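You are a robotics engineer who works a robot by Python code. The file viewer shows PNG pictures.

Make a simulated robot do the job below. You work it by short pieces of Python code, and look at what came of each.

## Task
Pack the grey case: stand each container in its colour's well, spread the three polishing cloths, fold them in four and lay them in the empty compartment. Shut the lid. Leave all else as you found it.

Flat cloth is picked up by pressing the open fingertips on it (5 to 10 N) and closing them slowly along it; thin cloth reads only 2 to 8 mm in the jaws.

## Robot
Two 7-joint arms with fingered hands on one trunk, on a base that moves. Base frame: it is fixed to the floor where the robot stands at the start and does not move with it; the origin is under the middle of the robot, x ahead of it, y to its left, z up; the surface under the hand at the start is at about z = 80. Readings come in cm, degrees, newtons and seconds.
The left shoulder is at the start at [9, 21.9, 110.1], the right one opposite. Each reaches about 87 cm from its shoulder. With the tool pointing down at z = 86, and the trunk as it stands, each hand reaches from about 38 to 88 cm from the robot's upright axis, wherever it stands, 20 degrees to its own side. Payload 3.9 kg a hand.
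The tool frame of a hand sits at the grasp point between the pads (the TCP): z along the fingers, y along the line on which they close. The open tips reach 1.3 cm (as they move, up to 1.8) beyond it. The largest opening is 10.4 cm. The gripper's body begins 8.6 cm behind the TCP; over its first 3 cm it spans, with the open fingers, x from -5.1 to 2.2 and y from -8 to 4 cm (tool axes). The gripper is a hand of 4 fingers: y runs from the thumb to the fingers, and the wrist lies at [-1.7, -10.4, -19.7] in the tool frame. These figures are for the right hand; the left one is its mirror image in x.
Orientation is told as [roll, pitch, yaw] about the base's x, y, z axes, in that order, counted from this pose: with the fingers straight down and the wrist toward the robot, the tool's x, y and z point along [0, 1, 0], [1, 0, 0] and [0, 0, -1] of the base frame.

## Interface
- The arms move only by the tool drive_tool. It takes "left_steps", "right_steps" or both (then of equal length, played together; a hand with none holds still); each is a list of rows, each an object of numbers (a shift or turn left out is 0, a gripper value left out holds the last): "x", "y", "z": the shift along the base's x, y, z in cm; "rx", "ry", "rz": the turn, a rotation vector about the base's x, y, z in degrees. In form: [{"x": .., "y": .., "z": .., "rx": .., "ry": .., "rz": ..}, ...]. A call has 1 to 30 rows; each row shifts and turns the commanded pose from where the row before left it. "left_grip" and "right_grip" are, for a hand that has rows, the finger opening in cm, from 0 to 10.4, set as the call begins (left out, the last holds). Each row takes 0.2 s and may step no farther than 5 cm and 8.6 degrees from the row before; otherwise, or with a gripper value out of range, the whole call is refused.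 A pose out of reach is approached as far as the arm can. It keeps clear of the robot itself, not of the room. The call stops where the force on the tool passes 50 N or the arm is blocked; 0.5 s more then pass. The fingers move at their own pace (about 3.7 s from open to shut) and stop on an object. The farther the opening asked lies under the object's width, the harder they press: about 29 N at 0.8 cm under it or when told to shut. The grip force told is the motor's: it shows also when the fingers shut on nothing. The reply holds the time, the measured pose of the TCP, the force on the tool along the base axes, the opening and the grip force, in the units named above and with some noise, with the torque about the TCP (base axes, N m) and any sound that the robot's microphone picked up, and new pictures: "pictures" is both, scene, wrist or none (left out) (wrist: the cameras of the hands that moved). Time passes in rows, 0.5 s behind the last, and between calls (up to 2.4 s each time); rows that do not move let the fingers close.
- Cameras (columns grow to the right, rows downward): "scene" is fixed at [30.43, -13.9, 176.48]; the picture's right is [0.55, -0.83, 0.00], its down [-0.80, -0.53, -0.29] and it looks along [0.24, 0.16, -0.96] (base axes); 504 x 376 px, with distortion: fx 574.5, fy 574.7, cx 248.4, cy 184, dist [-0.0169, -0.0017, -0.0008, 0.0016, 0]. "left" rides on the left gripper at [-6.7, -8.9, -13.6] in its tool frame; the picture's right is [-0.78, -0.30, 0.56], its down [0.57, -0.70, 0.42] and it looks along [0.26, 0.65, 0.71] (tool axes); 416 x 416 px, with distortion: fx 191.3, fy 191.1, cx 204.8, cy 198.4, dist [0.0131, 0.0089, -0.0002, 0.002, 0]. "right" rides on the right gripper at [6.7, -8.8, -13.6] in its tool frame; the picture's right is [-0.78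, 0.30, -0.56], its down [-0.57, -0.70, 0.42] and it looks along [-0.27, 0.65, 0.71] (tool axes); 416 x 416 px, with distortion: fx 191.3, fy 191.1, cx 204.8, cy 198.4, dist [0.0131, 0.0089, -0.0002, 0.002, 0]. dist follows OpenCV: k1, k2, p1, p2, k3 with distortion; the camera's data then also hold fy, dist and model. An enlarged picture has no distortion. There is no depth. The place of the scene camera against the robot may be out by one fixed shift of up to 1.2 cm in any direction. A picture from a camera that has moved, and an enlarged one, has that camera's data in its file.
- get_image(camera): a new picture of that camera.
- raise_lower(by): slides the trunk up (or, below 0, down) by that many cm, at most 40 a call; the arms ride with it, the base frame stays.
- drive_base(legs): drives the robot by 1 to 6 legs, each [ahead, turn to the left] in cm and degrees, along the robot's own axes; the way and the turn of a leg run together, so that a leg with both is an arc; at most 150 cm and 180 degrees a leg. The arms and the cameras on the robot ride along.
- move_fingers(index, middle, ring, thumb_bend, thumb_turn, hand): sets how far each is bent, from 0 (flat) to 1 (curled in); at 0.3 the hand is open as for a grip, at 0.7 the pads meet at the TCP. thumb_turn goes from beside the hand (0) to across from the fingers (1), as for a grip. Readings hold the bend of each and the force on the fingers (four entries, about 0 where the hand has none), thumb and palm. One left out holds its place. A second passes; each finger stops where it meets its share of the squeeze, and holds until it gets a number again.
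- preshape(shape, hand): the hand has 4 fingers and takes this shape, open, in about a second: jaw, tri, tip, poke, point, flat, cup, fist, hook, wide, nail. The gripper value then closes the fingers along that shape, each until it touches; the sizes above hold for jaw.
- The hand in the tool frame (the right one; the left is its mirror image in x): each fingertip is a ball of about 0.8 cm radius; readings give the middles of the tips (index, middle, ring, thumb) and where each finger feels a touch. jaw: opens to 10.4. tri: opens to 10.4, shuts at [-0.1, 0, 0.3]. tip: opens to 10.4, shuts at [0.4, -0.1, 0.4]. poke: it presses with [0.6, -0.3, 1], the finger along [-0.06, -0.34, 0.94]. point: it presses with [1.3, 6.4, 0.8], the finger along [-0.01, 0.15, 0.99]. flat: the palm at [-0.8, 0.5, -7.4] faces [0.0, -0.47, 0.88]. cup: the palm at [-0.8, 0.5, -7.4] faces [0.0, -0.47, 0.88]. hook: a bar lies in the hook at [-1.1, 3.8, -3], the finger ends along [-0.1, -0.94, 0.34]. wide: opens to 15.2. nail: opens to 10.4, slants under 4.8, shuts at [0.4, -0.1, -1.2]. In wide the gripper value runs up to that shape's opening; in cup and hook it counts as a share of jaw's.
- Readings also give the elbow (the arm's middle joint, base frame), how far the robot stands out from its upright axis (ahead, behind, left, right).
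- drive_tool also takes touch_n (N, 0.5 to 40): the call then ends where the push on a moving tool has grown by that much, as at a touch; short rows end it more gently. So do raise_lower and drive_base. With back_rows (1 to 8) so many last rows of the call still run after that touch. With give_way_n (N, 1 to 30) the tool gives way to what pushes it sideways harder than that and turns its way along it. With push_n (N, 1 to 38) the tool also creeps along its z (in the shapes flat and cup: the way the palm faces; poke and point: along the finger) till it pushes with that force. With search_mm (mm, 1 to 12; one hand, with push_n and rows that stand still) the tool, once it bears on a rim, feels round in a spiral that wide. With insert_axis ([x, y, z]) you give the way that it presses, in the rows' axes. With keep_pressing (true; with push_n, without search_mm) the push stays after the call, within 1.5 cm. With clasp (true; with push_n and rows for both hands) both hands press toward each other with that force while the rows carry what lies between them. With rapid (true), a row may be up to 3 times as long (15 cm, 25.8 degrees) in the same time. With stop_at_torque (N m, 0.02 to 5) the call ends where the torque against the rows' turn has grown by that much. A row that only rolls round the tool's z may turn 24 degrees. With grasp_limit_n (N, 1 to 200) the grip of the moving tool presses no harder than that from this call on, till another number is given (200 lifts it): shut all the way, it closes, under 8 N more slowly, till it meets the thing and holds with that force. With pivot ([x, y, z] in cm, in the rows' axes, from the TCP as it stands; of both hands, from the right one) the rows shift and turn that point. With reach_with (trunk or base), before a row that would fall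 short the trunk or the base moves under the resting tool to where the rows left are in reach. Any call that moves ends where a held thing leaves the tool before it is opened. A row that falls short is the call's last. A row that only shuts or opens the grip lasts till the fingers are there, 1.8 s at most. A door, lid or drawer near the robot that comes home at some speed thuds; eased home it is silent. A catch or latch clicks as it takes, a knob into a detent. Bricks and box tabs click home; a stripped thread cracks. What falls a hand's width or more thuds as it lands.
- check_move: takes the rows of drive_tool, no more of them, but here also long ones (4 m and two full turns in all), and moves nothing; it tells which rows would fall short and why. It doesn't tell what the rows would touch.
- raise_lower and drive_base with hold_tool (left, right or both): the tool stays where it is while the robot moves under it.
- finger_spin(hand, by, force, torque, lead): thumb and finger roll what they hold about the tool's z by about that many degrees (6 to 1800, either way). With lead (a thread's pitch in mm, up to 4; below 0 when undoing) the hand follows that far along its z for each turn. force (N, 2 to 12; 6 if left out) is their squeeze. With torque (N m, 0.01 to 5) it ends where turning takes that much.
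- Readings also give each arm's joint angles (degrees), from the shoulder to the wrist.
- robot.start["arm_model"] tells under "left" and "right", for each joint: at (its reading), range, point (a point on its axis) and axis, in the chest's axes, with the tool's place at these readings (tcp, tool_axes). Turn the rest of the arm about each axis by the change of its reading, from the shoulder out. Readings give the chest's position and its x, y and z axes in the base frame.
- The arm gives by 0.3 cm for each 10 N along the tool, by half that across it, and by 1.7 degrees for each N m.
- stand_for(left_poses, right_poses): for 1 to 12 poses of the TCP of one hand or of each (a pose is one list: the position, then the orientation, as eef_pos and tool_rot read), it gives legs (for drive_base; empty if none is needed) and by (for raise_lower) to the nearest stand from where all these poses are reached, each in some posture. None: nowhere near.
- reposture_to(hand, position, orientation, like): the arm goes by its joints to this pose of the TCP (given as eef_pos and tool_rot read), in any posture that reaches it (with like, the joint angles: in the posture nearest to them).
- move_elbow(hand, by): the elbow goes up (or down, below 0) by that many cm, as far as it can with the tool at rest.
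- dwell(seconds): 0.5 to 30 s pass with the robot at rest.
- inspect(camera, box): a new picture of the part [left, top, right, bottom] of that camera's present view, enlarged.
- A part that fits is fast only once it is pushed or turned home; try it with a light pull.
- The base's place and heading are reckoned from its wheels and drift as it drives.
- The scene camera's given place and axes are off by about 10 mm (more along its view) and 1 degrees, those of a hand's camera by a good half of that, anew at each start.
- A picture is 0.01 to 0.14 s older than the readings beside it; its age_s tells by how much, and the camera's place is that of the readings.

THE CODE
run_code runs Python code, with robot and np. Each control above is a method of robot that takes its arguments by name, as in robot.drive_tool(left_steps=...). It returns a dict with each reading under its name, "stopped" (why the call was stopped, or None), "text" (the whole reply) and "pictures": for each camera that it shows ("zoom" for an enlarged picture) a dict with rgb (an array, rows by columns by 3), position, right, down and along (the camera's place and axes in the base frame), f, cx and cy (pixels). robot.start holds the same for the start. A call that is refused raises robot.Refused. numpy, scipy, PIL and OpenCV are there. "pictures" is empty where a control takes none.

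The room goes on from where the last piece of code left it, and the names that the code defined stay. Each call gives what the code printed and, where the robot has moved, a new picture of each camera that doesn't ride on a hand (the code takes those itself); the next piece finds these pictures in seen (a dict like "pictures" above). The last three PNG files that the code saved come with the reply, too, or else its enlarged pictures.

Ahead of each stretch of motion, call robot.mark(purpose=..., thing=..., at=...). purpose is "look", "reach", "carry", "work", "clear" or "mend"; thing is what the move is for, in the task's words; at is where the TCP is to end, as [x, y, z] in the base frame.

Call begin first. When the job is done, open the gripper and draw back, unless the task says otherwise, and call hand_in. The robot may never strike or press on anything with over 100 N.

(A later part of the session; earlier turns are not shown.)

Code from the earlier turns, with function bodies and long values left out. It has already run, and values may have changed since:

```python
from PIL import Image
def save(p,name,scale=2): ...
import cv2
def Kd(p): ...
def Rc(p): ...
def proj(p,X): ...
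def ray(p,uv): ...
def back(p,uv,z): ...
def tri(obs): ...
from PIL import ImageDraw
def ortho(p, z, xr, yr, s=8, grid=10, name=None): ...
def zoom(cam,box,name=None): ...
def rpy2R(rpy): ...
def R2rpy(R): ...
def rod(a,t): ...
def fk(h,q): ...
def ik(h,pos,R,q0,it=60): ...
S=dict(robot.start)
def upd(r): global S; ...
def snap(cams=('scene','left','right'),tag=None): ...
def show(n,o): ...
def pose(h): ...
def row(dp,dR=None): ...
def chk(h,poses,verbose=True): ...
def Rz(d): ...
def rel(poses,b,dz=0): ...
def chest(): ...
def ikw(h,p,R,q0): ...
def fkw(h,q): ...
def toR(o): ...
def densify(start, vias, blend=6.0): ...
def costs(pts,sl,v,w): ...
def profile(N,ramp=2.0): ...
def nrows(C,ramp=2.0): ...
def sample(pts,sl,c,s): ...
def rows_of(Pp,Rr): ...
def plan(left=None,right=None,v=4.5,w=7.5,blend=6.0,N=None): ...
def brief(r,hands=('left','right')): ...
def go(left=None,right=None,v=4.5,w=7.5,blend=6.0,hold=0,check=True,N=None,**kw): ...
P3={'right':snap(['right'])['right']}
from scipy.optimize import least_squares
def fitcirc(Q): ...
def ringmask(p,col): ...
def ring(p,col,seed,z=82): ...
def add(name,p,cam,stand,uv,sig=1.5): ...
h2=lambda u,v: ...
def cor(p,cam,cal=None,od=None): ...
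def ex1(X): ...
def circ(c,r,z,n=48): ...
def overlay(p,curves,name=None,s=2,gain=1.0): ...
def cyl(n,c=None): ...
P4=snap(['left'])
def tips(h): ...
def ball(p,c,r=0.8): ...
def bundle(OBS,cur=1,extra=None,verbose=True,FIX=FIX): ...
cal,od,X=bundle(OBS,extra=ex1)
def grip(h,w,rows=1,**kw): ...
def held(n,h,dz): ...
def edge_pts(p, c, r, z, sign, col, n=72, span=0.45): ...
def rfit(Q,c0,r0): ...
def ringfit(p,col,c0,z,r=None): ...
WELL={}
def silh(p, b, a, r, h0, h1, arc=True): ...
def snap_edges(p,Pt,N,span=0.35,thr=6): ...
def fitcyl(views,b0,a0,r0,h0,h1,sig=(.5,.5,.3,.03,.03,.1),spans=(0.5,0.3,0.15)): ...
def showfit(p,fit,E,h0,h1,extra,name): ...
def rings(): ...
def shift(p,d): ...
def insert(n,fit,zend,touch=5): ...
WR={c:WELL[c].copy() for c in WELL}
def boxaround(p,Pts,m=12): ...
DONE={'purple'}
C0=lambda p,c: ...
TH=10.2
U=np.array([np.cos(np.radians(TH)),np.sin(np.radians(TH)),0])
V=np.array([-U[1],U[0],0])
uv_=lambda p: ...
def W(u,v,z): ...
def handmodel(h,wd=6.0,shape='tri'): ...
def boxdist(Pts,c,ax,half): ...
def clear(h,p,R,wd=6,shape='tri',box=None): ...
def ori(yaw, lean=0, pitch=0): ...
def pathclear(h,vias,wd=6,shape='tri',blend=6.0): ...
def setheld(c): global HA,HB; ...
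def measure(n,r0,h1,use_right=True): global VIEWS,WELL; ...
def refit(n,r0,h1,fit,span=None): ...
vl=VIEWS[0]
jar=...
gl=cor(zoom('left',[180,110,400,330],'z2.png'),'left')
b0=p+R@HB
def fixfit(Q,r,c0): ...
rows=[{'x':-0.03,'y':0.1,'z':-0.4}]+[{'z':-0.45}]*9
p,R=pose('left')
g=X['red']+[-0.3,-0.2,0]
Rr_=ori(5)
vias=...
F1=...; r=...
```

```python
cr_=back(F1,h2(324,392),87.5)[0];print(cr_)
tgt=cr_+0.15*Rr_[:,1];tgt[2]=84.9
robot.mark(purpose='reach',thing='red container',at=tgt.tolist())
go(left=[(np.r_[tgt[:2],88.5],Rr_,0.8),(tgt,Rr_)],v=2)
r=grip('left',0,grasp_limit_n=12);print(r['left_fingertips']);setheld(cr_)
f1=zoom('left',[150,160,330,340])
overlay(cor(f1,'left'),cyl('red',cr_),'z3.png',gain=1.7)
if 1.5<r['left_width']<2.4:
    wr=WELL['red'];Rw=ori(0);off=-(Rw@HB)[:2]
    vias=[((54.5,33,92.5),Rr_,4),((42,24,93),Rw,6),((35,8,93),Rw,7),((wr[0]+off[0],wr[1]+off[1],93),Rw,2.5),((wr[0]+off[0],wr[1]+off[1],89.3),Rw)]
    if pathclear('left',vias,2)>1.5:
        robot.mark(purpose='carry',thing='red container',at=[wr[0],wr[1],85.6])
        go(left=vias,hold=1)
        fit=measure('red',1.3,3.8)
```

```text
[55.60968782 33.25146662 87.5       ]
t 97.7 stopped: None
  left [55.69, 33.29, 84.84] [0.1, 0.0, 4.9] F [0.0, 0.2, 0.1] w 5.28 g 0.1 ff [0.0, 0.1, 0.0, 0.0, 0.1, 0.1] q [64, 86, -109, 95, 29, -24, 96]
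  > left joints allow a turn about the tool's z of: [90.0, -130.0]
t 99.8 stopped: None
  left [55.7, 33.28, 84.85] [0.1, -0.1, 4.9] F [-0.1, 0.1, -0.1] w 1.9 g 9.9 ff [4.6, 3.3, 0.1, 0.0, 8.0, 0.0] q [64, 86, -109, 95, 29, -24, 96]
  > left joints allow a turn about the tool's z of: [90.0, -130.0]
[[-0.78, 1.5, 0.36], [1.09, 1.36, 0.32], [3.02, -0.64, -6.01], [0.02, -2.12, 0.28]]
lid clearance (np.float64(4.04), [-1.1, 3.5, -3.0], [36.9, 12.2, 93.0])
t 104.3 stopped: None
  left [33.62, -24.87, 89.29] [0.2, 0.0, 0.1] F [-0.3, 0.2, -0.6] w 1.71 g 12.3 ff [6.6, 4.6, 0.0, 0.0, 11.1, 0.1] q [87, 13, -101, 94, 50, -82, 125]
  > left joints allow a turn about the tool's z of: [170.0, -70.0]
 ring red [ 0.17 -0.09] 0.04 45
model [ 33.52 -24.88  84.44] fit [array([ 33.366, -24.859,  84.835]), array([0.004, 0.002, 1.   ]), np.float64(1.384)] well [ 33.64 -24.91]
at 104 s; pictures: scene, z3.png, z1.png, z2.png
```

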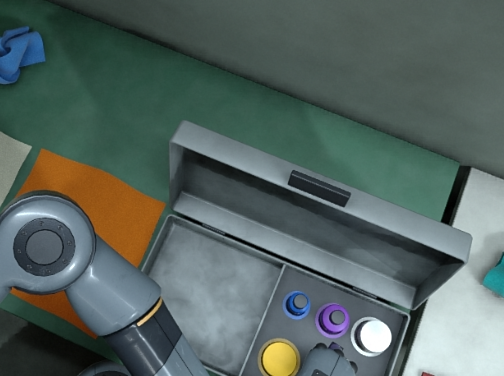

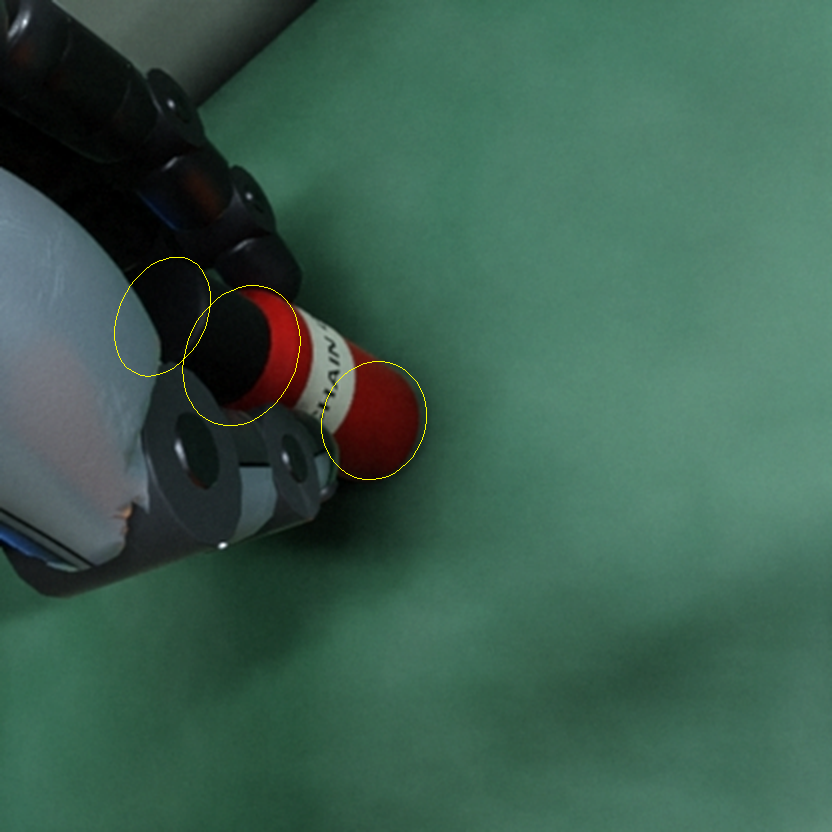

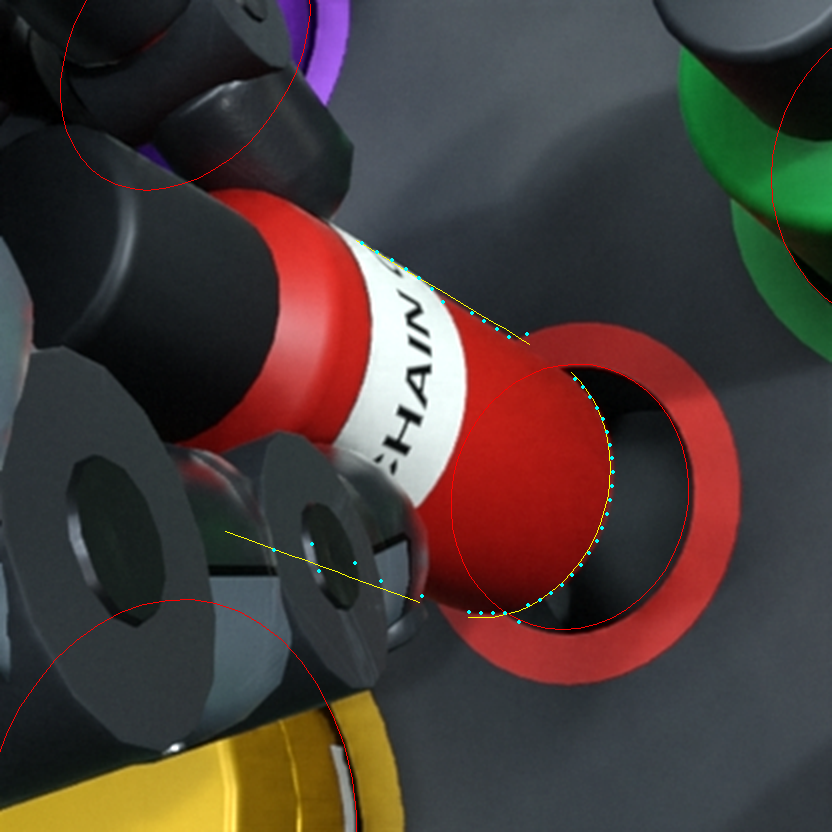

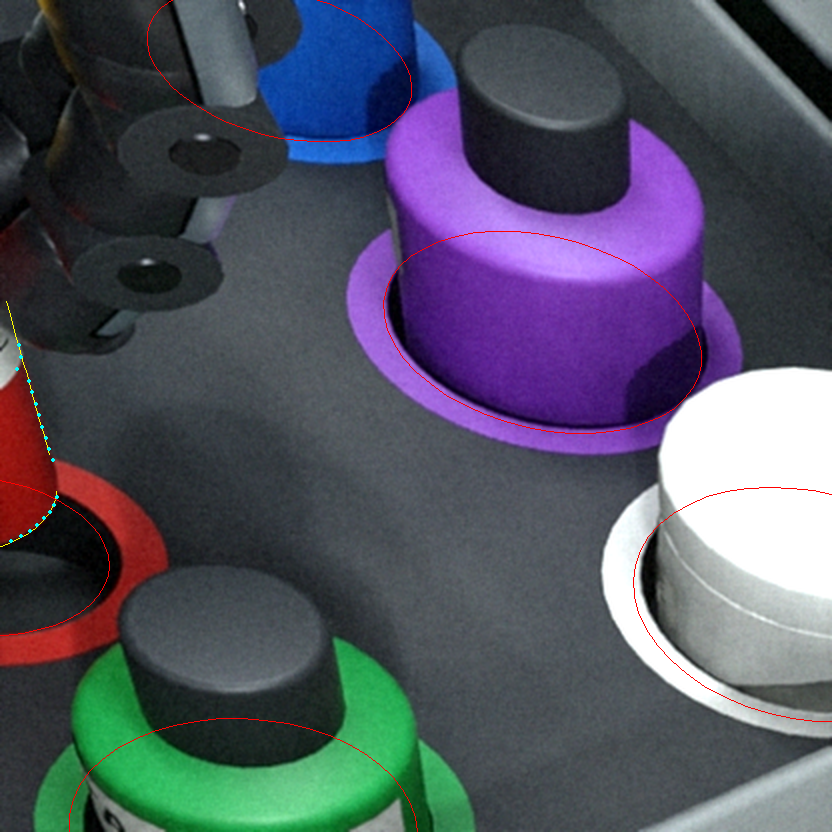

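```python
VIEWS[1]=shift(VIEWS[1],np.array([-0.13,0.0,0]))
fit,E=fitcyl(VIEWS,fit[0],fit[1],1.31,0.5,3.8,sig=(.3,.3,.3,.03,.03,.02),spans=(0.25,0.12))
print([np.round(f,3) for f in fit],WELL['red'])
for i,v in enumerate(VIEWS): showfit(v,fit,E[i],0.5,3.8,rings(),'z%d.png'%(i+1))
```

```text
[array([ 33.283, -24.927,  84.903]), array([ 0.003, -0.015,  1.   ]), np.float64(1.324)] [ 33.64034779 -24.90548156]
at 104 s; pictures: z1.png, z2.png
```

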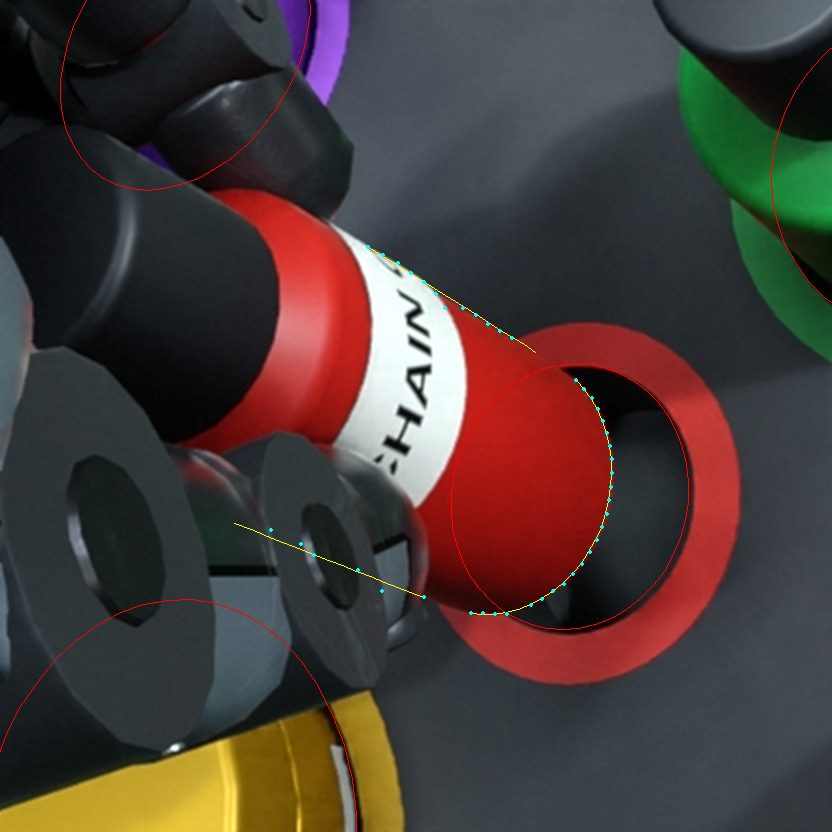

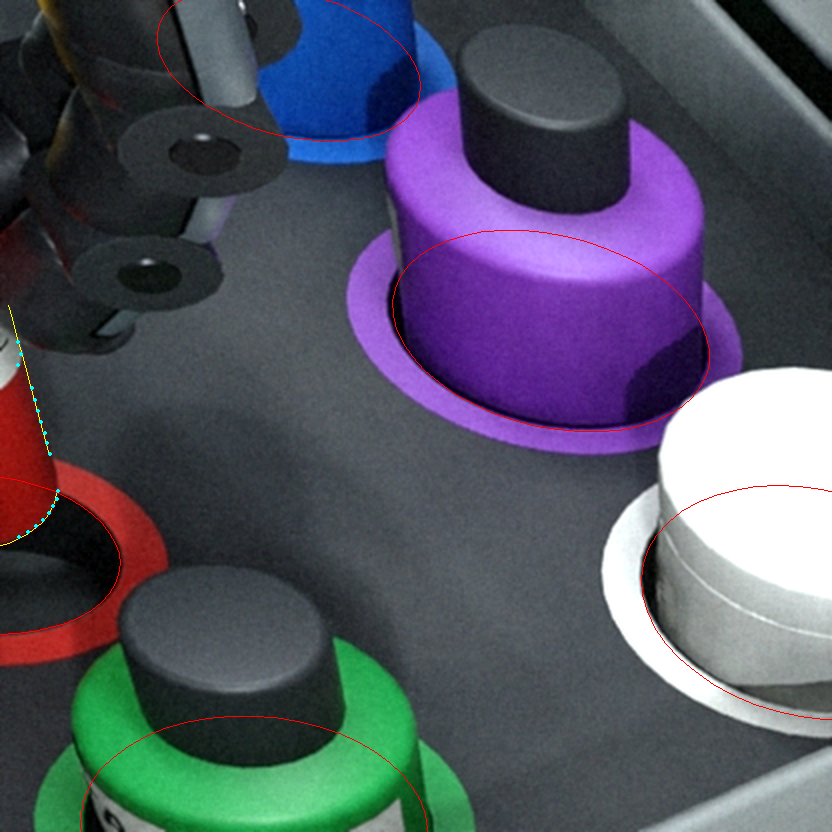

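```python
WELL['red']=WELL['red']+[-0.03,0]
r=insert('red',fit,84.9)
zoom('right',[0,90,100,190],'z2.png');zoom('left',[175,190,295,310],'z1.png');
```

```text
t 107.1 stopped: stopped in row 10 (left hand): the force on the tool changed by as much as was asked; the commanded pose now lies on the row's line, as far along as the tool got
  left [33.93, -24.84, 85.46] [-0.8, 0.0, 0.1] F [-0.2, 0.1, 1.0] w 1.75 g 12.2 ff [6.8, 5.1, 0.0, 0.0, 11.7, 0.0] q [83, 10, -104, 90, 46, -78, 126]
  > left joints allow a turn about the tool's z of: [160.0, -60.0]
  > stopped in row 10 (left hand): the force on the tool changed by as much as was asked; the commanded pose now lies on the row's line, as far along as the tool got
aim [ 33.93 -24.78  88.27]
at 107 s; pictures: scene, z2.png, z1.png
```

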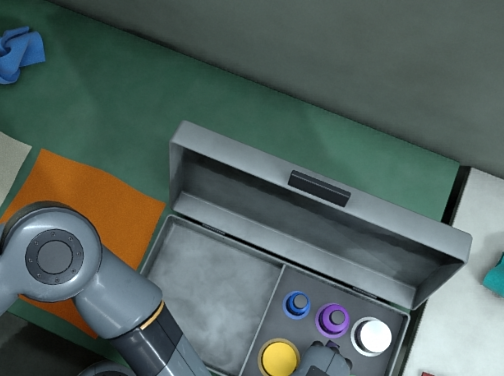

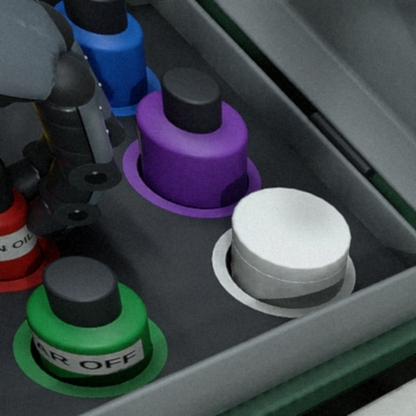

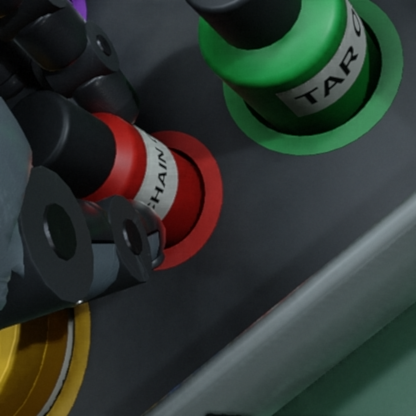

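```python
def orthoUV(p,z,ur,vr,s=12,grid=5,name=None,gain=1.3,marks=()):
    us=np.arange(ur[1],ur[0],-1/s); vs=np.arange(vr[1],vr[0],-1/s)
    VV,UU=np.meshgrid(vs,us)
    Pw=np.outer(UU.ravel(),U)+np.outer(VV.ravel(),V)+[0,0,z]
    uv=np.nan_to_num(proj(p,Pw),nan=-100).clip(-1000,5000)
    im=cv2.remap(np.asarray(p['rgb']).astype('uint8'),uv[:,0].reshape(UU.shape).astype('f4'),uv[:,1].reshape(UU.shape).astype('f4'),cv2.INTER_CUBIC)
    I=Image.fromarray((im*gain).clip(0,255).astype('uint8'));D=ImageDraw.Draw(I,'RGBA')
    if grid:
        for x in np.arange(np.ceil(ur[0]/grid)*grid,ur[1]+1e-6,grid):
            r=(ur[1]-x)*s;D.line([(0,r),(I.width,r)],fill=(255,255,255,55));D.text((2,r+1),'%g'%x,fill=(255,255,0,255))
        for y in np.arange(np.ceil(vr[0]/grid)*grid,vr[1]+1e-6,grid):
            c=(vr[1]-y)*s;D.line([(c,0),(c,I.height)],fill=(255,255,255,55));D.text((c+2,2),'%g'%y,fill=(255,255,0,255))
    for m in marks:
        c=(vr[1]-np.dot(m,V))*s;r=(ur[1]-np.dot(m,U))*s;D.ellipse([c-.8*s,r-.8*s,c+.8*s,r+.8*s],outline=(255,0,0,255))
    if name: I.save(name)
    return I
orthoUV(cor(P3['left'],'left'),80.1,(12,78),(-5,65),name='o1.png')
orthoUV(cor(P4['left'],'left'),80.6,(42,76),(28,62),s=24,name='o2.png',gain=1.6)
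sb=zoom('scene',[0,0,110,100]);save(sb,'z3.png')
```

```text
at 107 s; pictures: o1.png, o2.png, z3.png
```

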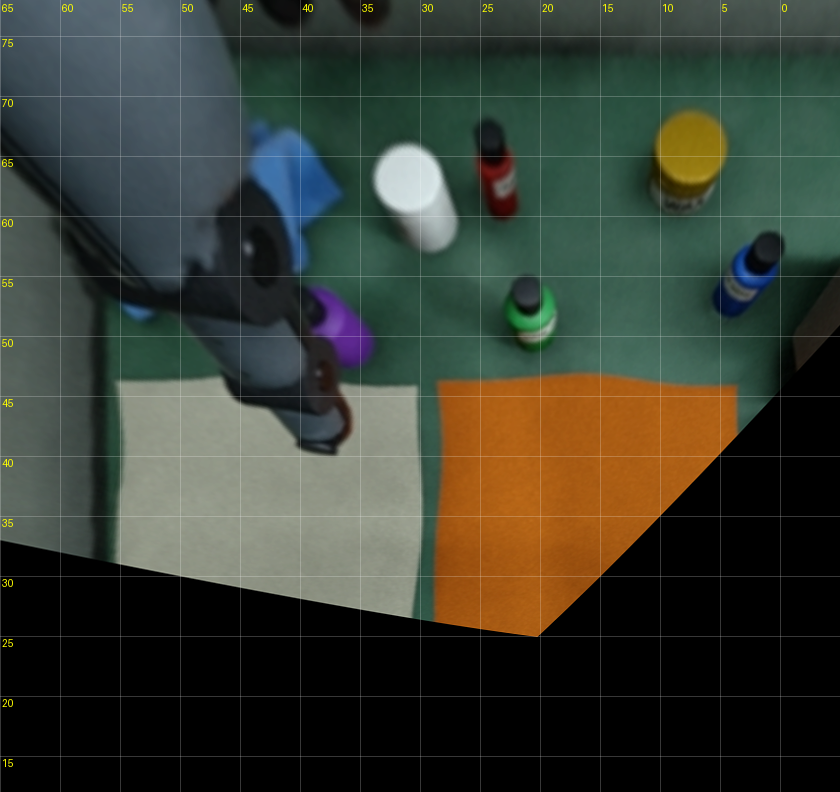

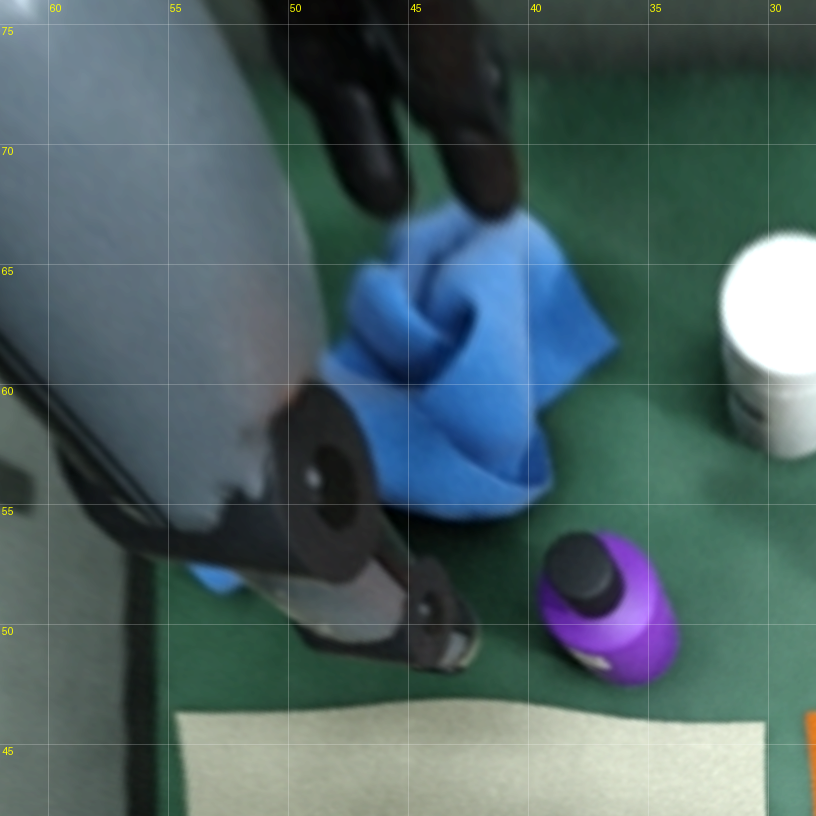

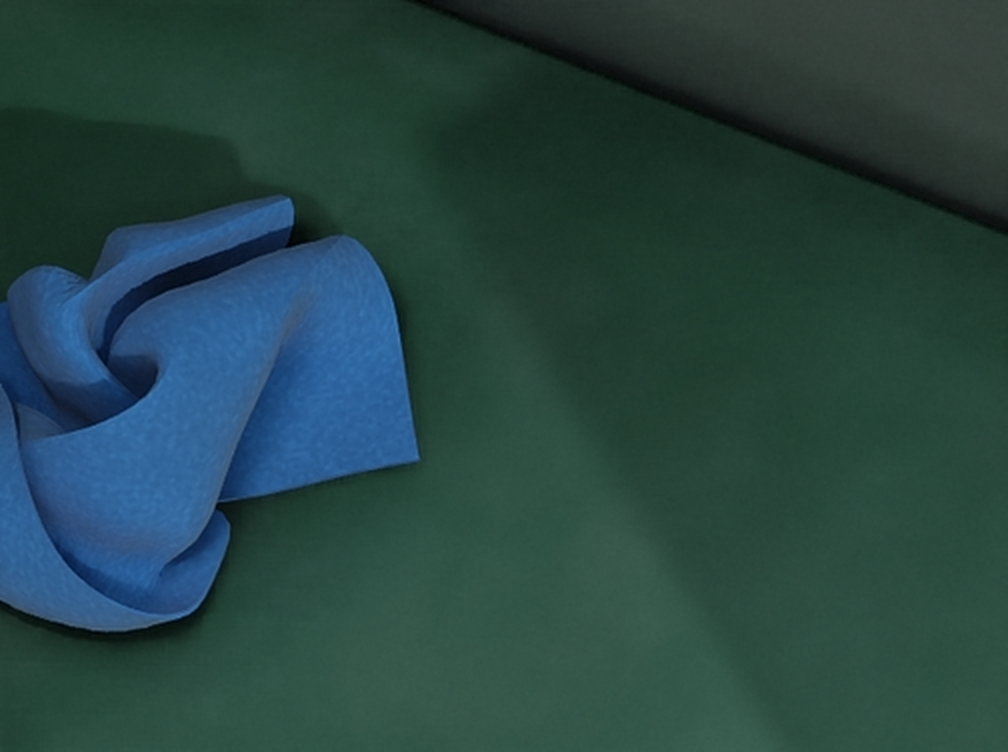

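```python
def base(): return np.array(S['robot x, y, heading'],float)
def fromrel(p,b=None):
    b=base() if b is None else b
    return Rz(b[2])@np.array(p,float)+[b[0],b[1],0]
bh=base()[2]
p,R=pose('left')
robot.mark(purpose='clear',thing='red container',at=fromrel((48,20,108)).tolist())
r=grip('left',3.6);DONE.add('red')
lv=[((p[0],p[1],95),R,4),((36,-5,101),ori(-8),8),(fromrel((48,20,108)),ori(bh))]
rv=[((36,-50,112),ori(15),6),(fromrel((48,-16,108)),ori(bh))]
pathclear('left',lv,3.6);pathclear('right',rv,6,'jaw')
go(left=lv,right=rv,right_grip=5)
P5=snap();save(P5['left'],'left.png');save(P5['right'],'right.png')
```

```text
t 108.7 stopped: None
  left [33.89, -24.75, 85.43] [-0.8, 0.0, 0.1] F [-0.2, 0.0, -0.1] w 3.38 g 0.1 ff [0.0, 0.1, 0.0, 0.1, 0.1, 0.0] q [83, 11, -104, 90, 46, -78, 126]
  > left joints allow a turn about the tool's z of: [160.0, -60.0]
lid clearance (np.float64(4.79), [1.1, 2.6, 0.4], [39.8, 9.0, 107.9])
lid clearance (np.float64(17.67), [1.1, 4.8, -3.0], [31.1, -25.6, 108.0])
t 112.4 stopped: None
  left [39.95, 9.24, 107.99] [-0.1, -0.1, -14.1] F [0.0, 0.4, -0.2] w 3.38 g 0.0 ff [0.1, 0.0, 0.1, 0.1, 0.0, 0.0] q [24, 71, -21, 144, 49, -88, 63]
  right [31.13, -25.66, 107.96] [0.0, -0.1, -14.3] F [0.7, -0.4, 0.1] w 4.98 g 0.0 ff [0.0, 0.0, 0.0, 0.0, 0.0, 0.0] q [39, 71, -37, 144, 48, -89, 72]
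  > left joints allow a turn about the tool's z of: [240.0, -100.0]
  > right joints allow a turn about the tool's z of: [90.0, -240.0]
at 112 s; pictures: scene, left.png, right.png
```

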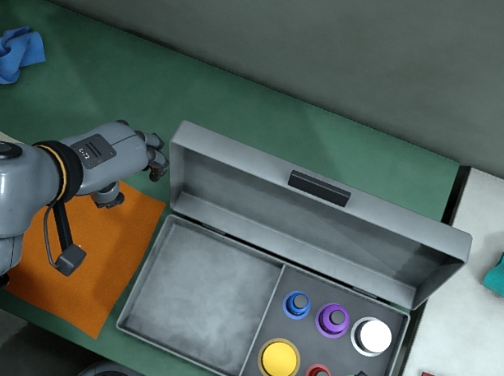

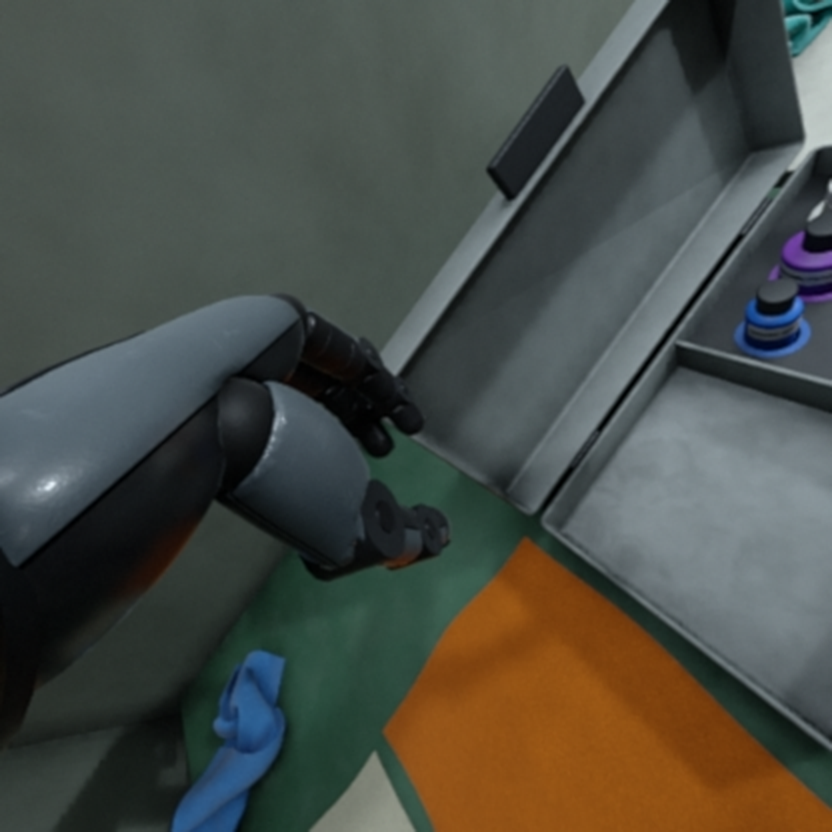

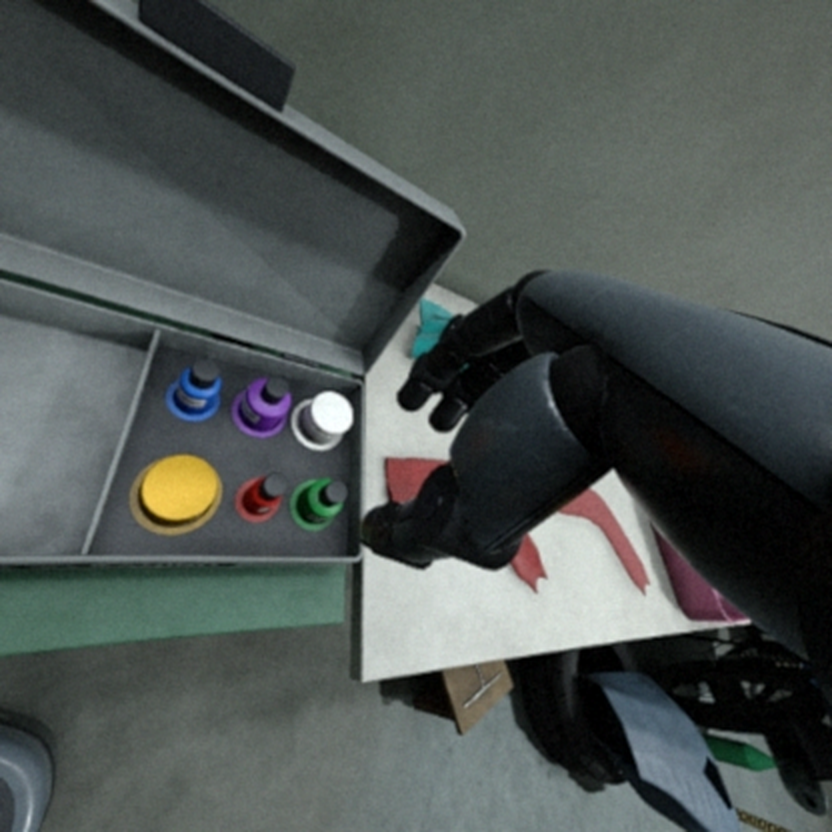

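```python
def simlegs(legs,b=None):
    b=(base() if b is None else np.array(b,float)).copy();tr=[b.copy()]
    for d,t in legs:
        for k in range(20):
            a=np.radians(b[2]+t/40);b+=[d/20*np.cos(a),d/20*np.sin(a),t/20];tr.append(b.copy())
    return np.array(tr)
tg=W(-10,25,0)
def ff(x):
    e=simlegs([[x[0],x[1]],[0,x[2]],[x[3],x[4]]])[-1]
    return np.r_[(e-[tg[0],tg[1],TH])*10,x[0]*0.2,x[1]*0.05,x[2]*0.04,x[3]*0.2,x[4]*0.03]
s=least_squares(ff,[-22,-10,70,22,-40]);x=s.x;legs=[[x[0],x[1]],[0,x[2]],[x[3],x[4]]];print(np.round(legs,1))
tr=simlegs(legs)
for b in tr[::5]:
    pl=fromrel((48,20,108),b);pr=fromrel((48,-16,108),b)
    print(np.round(uv_([b[0],b[1],b[2]-TH])),uv_(pl),clear('left',pl,ori(b[2]),3.4)[0],uv_(pr),clear('right',pr,ori(b[2]),5,'jaw')[0])
def reach(h,P_,R,czs=(112,118,124,130),b=(tg[0],tg[1],TH)):
    out=[]
    for cz_ in czs:
        pr=Rz(-b[2])@(P_-[b[0],b[1],cz_]);best=None
        for q0 in ([20,60,-40,105,30,-70,60],[60,90,-100,110,20,-30,90],[60,10,-80,80,20,-85,95]):
            q,e,_=ik(h,pr,Rz(-b[2])@R,q0)
            if best is None or e<best[1]: best=(q,e)
            if e<0.2:break
        out.append('ok(%d)'%best[0][3] if best[1]<0.2 else '--%.0f'%best[1])
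    return out
for nm,h,P_,R in [('A','right',W(61.7,38,81),ori(TH+30)),('A pitch','right',W(61.7,38,81),ori(TH+30,0,20)),('B','left',W(52,52,81),ori(TH)),('high R','right',W(62,10,108),ori(TH)),('high L','left',W(62,34,108),ori(TH)),
  ('o nr','right',W(22.5,6.5,81),ori(TH)),('o nl','left',W(22.5,27,81),ori(TH)),('o fr','right',W(44,6,81),ori(TH+30)),('w nr','right',W(22.5,32,81),ori(TH)),('w nl','left',W(22.5,53,81),ori(TH)),('w fr','right',W(44,32,81),ori(TH)),('w mid','left',W(33,53,92),ori(TH)),('o mid','right',W(33,6,92),ori(TH)),
  ('comp','right',W(34,-14,84),ori(TH)),('lid','right',W(50,-19,106),ori(TH))]:
    print(nm,reach(h,P_,R))
```

```text
[[-21.2 -27.9]
 [  0.  102.9]
 [ 20.  -50.7]]
[-11.   4. -24.] [ 40.92   2.04 108.  ] 4.85 [ 26.05 -30.74 108.  ] 18.11
[-16.   6. -31.] [ 35.65  -1.77 108.  ] 9.79 [ 16.92 -32.51 108.  ] 27.06
[-20.   9. -38.] [ 29.97  -4.92 108.  ] 15.28 [  7.64 -33.16 108.  ] 36.23
[-24.  13. -45.] [ 23.94  -7.35 108.  ] 21.22 [ -1.65 -32.68 108.  ] 45.47
[-28.  17. -52.] [ 17.66  -9.04 108.  ] 27.53 [-10.81 -31.07 108.  ] 54.65
[-28.  17. -27.] [ 24.35  13.14 108.  ] 23.22 [  8.27 -19.07 108.  ] 35.35
[-28.  17.  -1.] [ 20.74  36.02 108.  ] 40.87 [2.024e+01 2.000e-02 1.080e+02] 23.77
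[-28.  17.  25.] [  7.56  55.06 108.  ] 63.62 [ 22.74  22.42 108.  ] 28.14
[-28.  17.  51.] [-12.59  66.49 108.  ] 80.98 [ 15.26  43.68 108.  ] 49.45
[-24.  20.  38.] [  1.55  65.49 108.  ] 72.42 [ 23.72  37.13 108.  ] 39.82
[-20.  23.  25.] [ 15.12  61.42 108.  ] 63.06 [ 30.53  28.89 108.  ] 28.64
[-15.  24.  13.] [ 27.47  54.47 108.  ] 53.09 [ 35.37  19.35 108.  ] 17.43
[-10.  25.   0.] [ 38.    44.99 108.  ] 42.46 [ 38.     8.99 108.  ] 8.08
A ['ok(42)', 'ok(19)', '--4', '--9']
A pitch ['ok(62)', 'ok(51)', 'ok(30)', '--2']
B ['ok(106)', 'ok(100)', 'ok(92)', 'ok(82)']
high R ['ok(81)', 'ok(85)', 'ok(86)', 'ok(85)']
high L ['ok(78)', 'ok(81)', 'ok(82)', 'ok(81)']
o nr ['--5', '--1', 'ok(136)', 'ok(124)']
o nl ['ok(138)', 'ok(134)', 'ok(124)', 'ok(114)']
o fr ['ok(122)', 'ok(116)', 'ok(108)', 'ok(98)']
w nr ['ok(126)', 'ok(121)', 'ok(112)', 'ok(102)']
w nl ['--5', 'ok(140)', 'ok(134)', 'ok(122)']
w fr ['ok(101)', 'ok(94)', 'ok(86)', 'ok(75)']
w mid ['--0', 'ok(141)', 'ok(140)', 'ok(132)']
o mid ['ok(140)', 'ok(139)', 'ok(141)', 'ok(134)']
comp ['ok(132)', 'ok(127)', 'ok(120)', 'ok(111)']
lid ['ok(100)', 'ok(103)', 'ok(104)', 'ok(103)']
at 112 s; pictures: none, as the robot has not moved
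```

```python
def ff(x):
    e=simlegs([[x[0],x[1]],[0,x[2]],[x[3],x[4]]])[-1]
    return np.r_[(e-[tg[0],tg[1],TH])*10,x[0]*0.15,x[1]*0.06,x[2]*0.06,x[3]*0.15,x[4]*0.03]
x=least_squares(ff,[-22,-10,70,22,-40]).x;legs=[[round(x[0],1),round(x[1],1)],[0,round(x[2],1)],[round(x[3],1),round(x[4],1)]];print(legs)
robot.mark(purpose='reach',thing='polishing cloths',at=W(38,45,108).tolist())
r=upd(robot.drive_base(legs=[[float(a),float(b)] for a,b in legs]));brief(r);print(base(),uv_(base()))
P6=snap();save(P6['left'],'left.png');save(P6['right'],'right.png')
```

```text
[[np.float64(-27.4), np.float64(-15.3)], [0, np.float64(71.4)], [np.float64(25.4), np.float64(-31.7)]]
t 118.4 stopped: stopped in leg 2: the robot was blocked (the scanner: something stands in an arm's way); the commanded pose is now the measured one
  left [16.21, 17.13, 108.01] [-0.1, -0.2, -16.0] F [-0.4, 0.0, -0.2] w 3.38 g 0.0 ff [0.0, 0.0, 0.1, 0.0, 0.0, 0.0] q [24, 71, -21, 144, 49, -88, 63]
  right [6.14, -17.41, 108.0] [0.0, -0.1, -16.1] F [-0.1, -0.1, -0.1] w 4.98 g 0.1 ff [0.1, 0.0, 0.0, 0.0, 0.0, 0.1] q [40, 72, -37, 144, 49, -89, 72]
  > stops so far: 1
  > stopped in leg 2: the robot was blocked (the scanner: something stands in an arm's way); the commanded pose is now the measured one
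[-35.99  10.99 -16.3 ] [-33.48  17.19 -16.3 ]
at 118 s; pictures: scene, left.png, right.png
```

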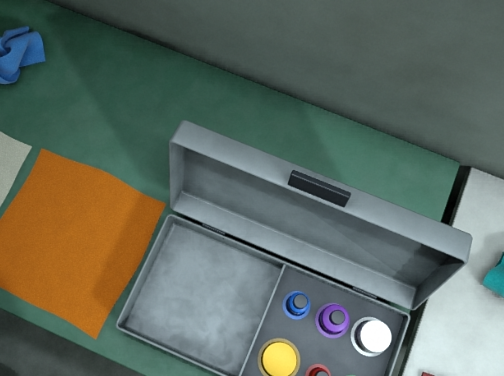

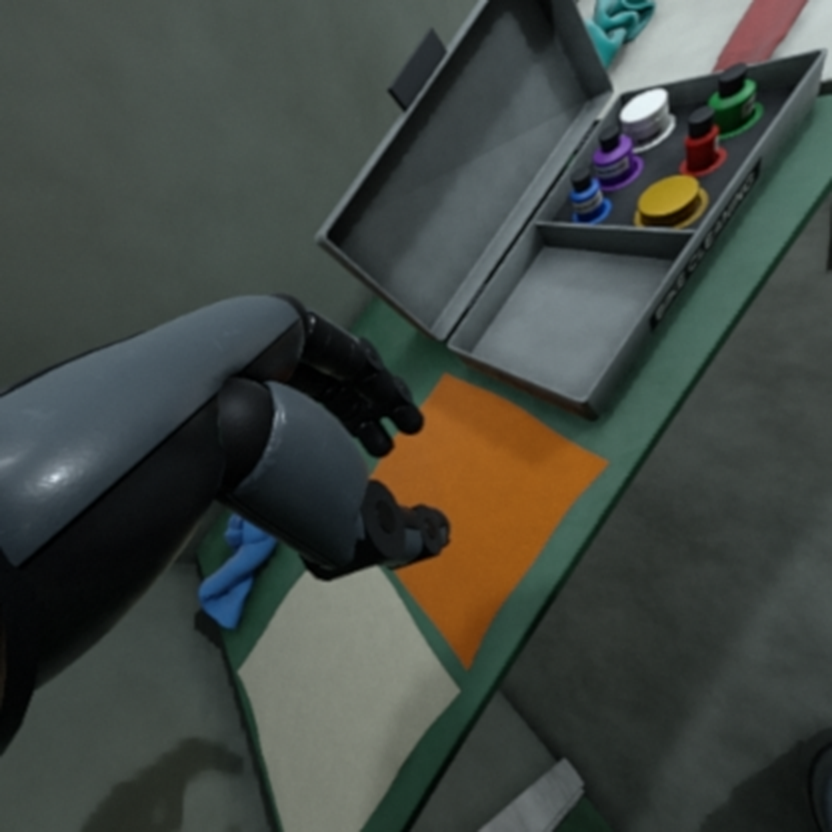

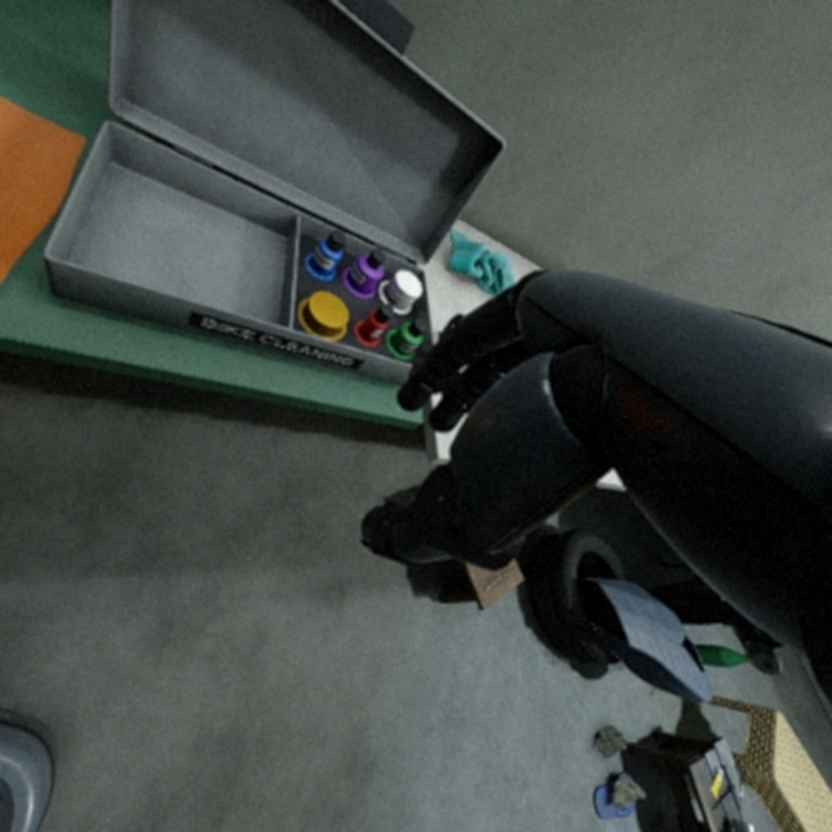

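```python
print(S['left_elbow'],S['right_elbow'],S['stands out'],uv_(S['left_elbow']))
w1=zoom('left',[180,266,330,416]);overlay(w1,[],'z1.png',gain=2.2)
w2=zoom('left',[0,216,200,416]);overlay(w2,[],'z2.png',gain=2.2)
L6=cor(P6['left'],'left')
for nm,px in dict(a=(498,692),b=(567,760),c=(583,785),d=(545,832),e=(612,832),f=(575,797)).items():
    print(nm,[uv_(back(L6,h2(*px),z)[0]).tolist() for z in (0,8)])
orthoUV(L6,80.1,(5,78),(-5,68),name='o1.png',gain=1.6);
```

```text
[-5.21, 52.71, 116.08] [-28.21, -40.39, 118.7] [55.0, 24.0, 56.0, 54.0] [  4.21  52.8  116.08]
a [[37.62, 59.6, -0.0], [35.68, 56.45, 8.0]]
b [[18.67, 57.0, 0.0], [17.98, 54.03, 8.0]]
c [[14.29, 57.83, 0.0], [13.89, 54.8, 8.0]]
d [[15.74, 71.36, 0.0], [15.24, 67.44, 8.0]]
e [[7.14, 59.36, 0.0], [7.2, 56.23, 8.0]]
f [[14.42, 60.98, 0.0], [14.01, 57.75, 8.0]]
at 118 s; pictures: z1.png, z2.png, o1.png
```

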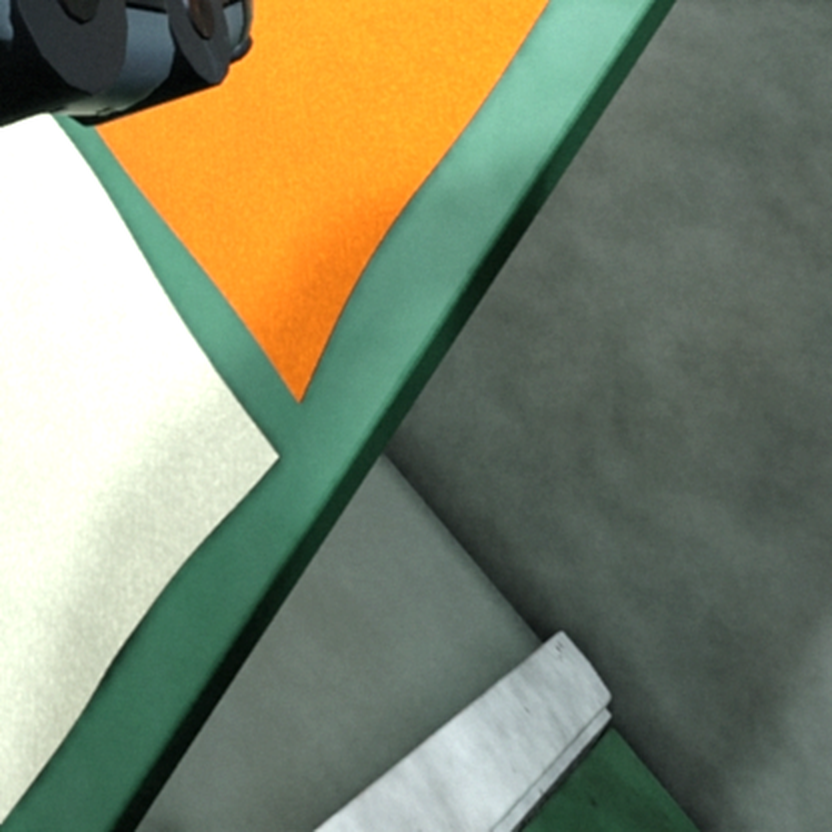

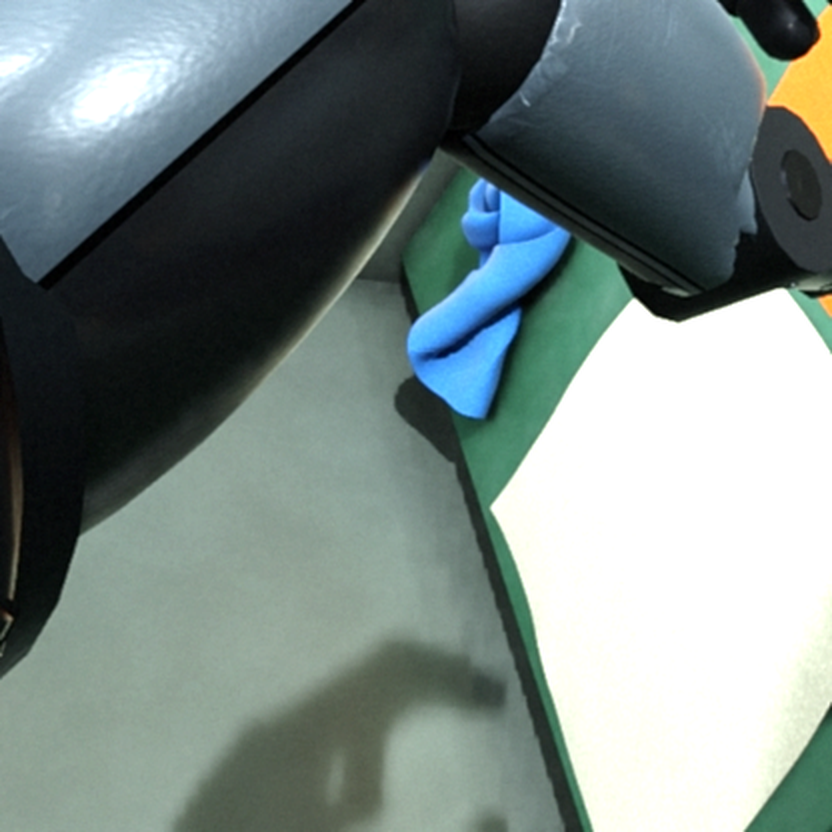

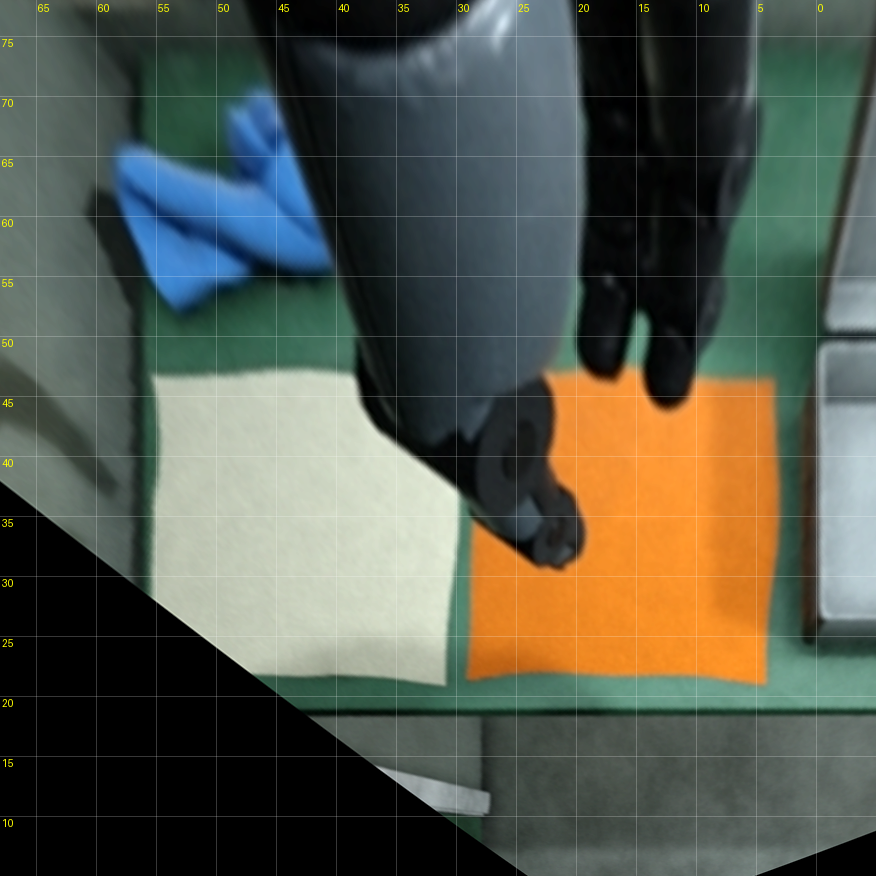

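```python
robot.mark(purpose='mend',thing='left elbow away from the side wall',at=S['left_eef_pos'])
r=upd(robot.move_elbow(hand='left',by=-9));brief(r,['left']);print(uv_(S['left_elbow']),S['stands out'])
b=base();er=Rz(-b[2])@(np.array(S['left_elbow'])-[b[0],b[1],0]);print(er)
legs=[[30,-22],[0,68.5],[7.5,0]]
for b in simlegs(legs)[::5]:
    pl=fromrel((48,20,108),b);pr=fromrel((48,-16,108),b)
    print(np.round(uv_([b[0],b[1],b[2]-TH]),1),uv_(pl),clear('left',pl,ori(b[2]),3.4)[0],uv_(pr),clear('right',pr,ori(b[2]),5,'jaw')[0],'elbow',uv_(fromrel(er,b)))
```

```text
t 119.6 stopped: None
  left [16.22, 17.14, 108.02] [-0.1, -0.4, -15.9] F [-0.4, 0.2, -0.5] w 3.38 g 0.0 ff [0.1, 0.0, 0.0, 0.1, 0.1, 0.0] q [20, 51, -15, 142, 38, -102, 52]
  > stops so far: 1
[  3.    47.73 107.18] [55.0, 24.0, 51.0, 54.0]
[ 19.01451514  43.60961722 107.18      ]
[-33.5  17.2 -26.5] [ 18.41  13.67 108.  ] 28.66 [  2.34 -18.55 108.  ] 41.09 elbow [  3.    47.73 107.18]
[-26.9  13.5 -32. ] [ 24.37   5.05 108.  ] 20.69 [  5.29 -25.48 108.  ] 38.34 elbow [ 12.3   40.43 107.18]
[-20.8   9.2 -37.5] [ 29.48  -4.1  108.  ] 15.72 [  7.57 -32.66 108.  ] 36.28 elbow [ 20.86  32.28 107.18]
[-15.    4.4 -43. ] [ 33.69 -13.7  108.  ] 11.82 [  9.14 -40.03 108.  ] 34.98 elbow [ 28.6   23.33 107.18]
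[ -9.8  -1.  -48.5] [ 36.96 -23.66 108.  ] 8.81 [ 10.   -47.51 108.  ] 35.55 elbow [ 35.44  13.69 107.18]
[ -9.8  -1.  -31.4] [ 41.57  -8.88 108.  ] 4.22 [ 22.83 -39.61 108.  ] 21.34 elbow [ 29.12  26.37 107.18]
[ -9.8  -1.  -14.2] [ 41.63   6.61 108.  ] 5.77 [ 32.76 -28.28 108.  ] 11.72 elbow [ 19.34  36.63 107.18]
[-9.8 -1.   2.9] [ 37.12  21.42 108.  ] 20.43 [ 38.92 -14.53 108.  ] 5.98 elbow [  6.98  43.55 107.18]
[-9.8 -1.  20. ] [ 28.44  34.25 108.  ] 36.39 [ 40.76   0.42 108.  ] 3.57 elbow [ -6.87  46.52 107.18]
[-8.1 -0.3 20. ] [ 30.21  34.89 108.  ] 36.03 [ 42.52   1.06 108.  ] 2.17 elbow [ -5.11  47.16 107.18]
[-6.3  0.3 20. ] [ 31.97  35.53 108.  ] 35.31 [ 44.28   1.7  108.  ] 1.38 elbow [ -3.34  47.8  107.18]
[-4.5  1.  20. ] [ 33.73  36.17 108.  ] 34.67 [ 46.04   2.34 108.  ] 1.66 elbow [ -1.58  48.45 107.18]
[-2.8  1.6 20. ] [ 35.49  36.81 108.  ] 34.11 [ 47.81   2.99 108.  ] 2.1 elbow [  0.18  49.09 107.18]
at 120 s; pictures: scene
```

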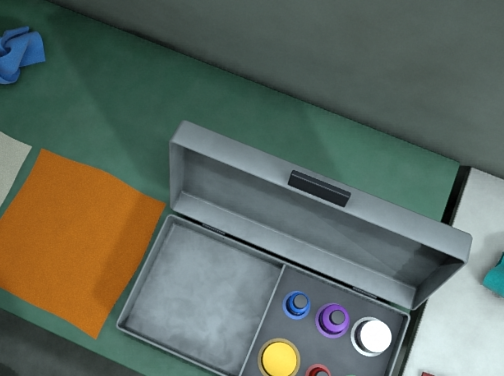

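```python
robot.mark(purpose='reach',thing='polishing cloths',at=W(28.4,34.3,108).tolist())
r=upd(robot.drive_base(legs=[[30,-22],[0,68.5]]));brief(r);print(base(),uv_(base()),uv_(S['left_elbow']))
P7=snap();save(P7['left'],'left.png');save(P7['right'],'right.png')
```

```text
t 125.0 stopped: None
  left [21.26, 39.98, 107.97] [-0.1, -0.1, 30.7] F [-0.1, 0.0, -0.2] w 3.38 g 0.0 ff [0.0, 0.0, 0.0, 0.0, 0.0, 0.0] q [20, 51, -15, 142, 38, -102, 52]
  right [39.42, 8.98, 108.0] [0.0, -0.1, 30.6] F [-0.2, 0.0, -0.2] w 4.98 g 0.0 ff [0.0, 0.0, 0.0, 0.0, 0.0, 0.0] q [39, 71, -36, 144, 49, -90, 72]
  > stops so far: 1
[-10.12  -2.33  30.5 ] [-10.37  -0.5   30.5 ] [ -7.58  47.08 107.21]
at 125 s; pictures: scene, left.png, right.png
```

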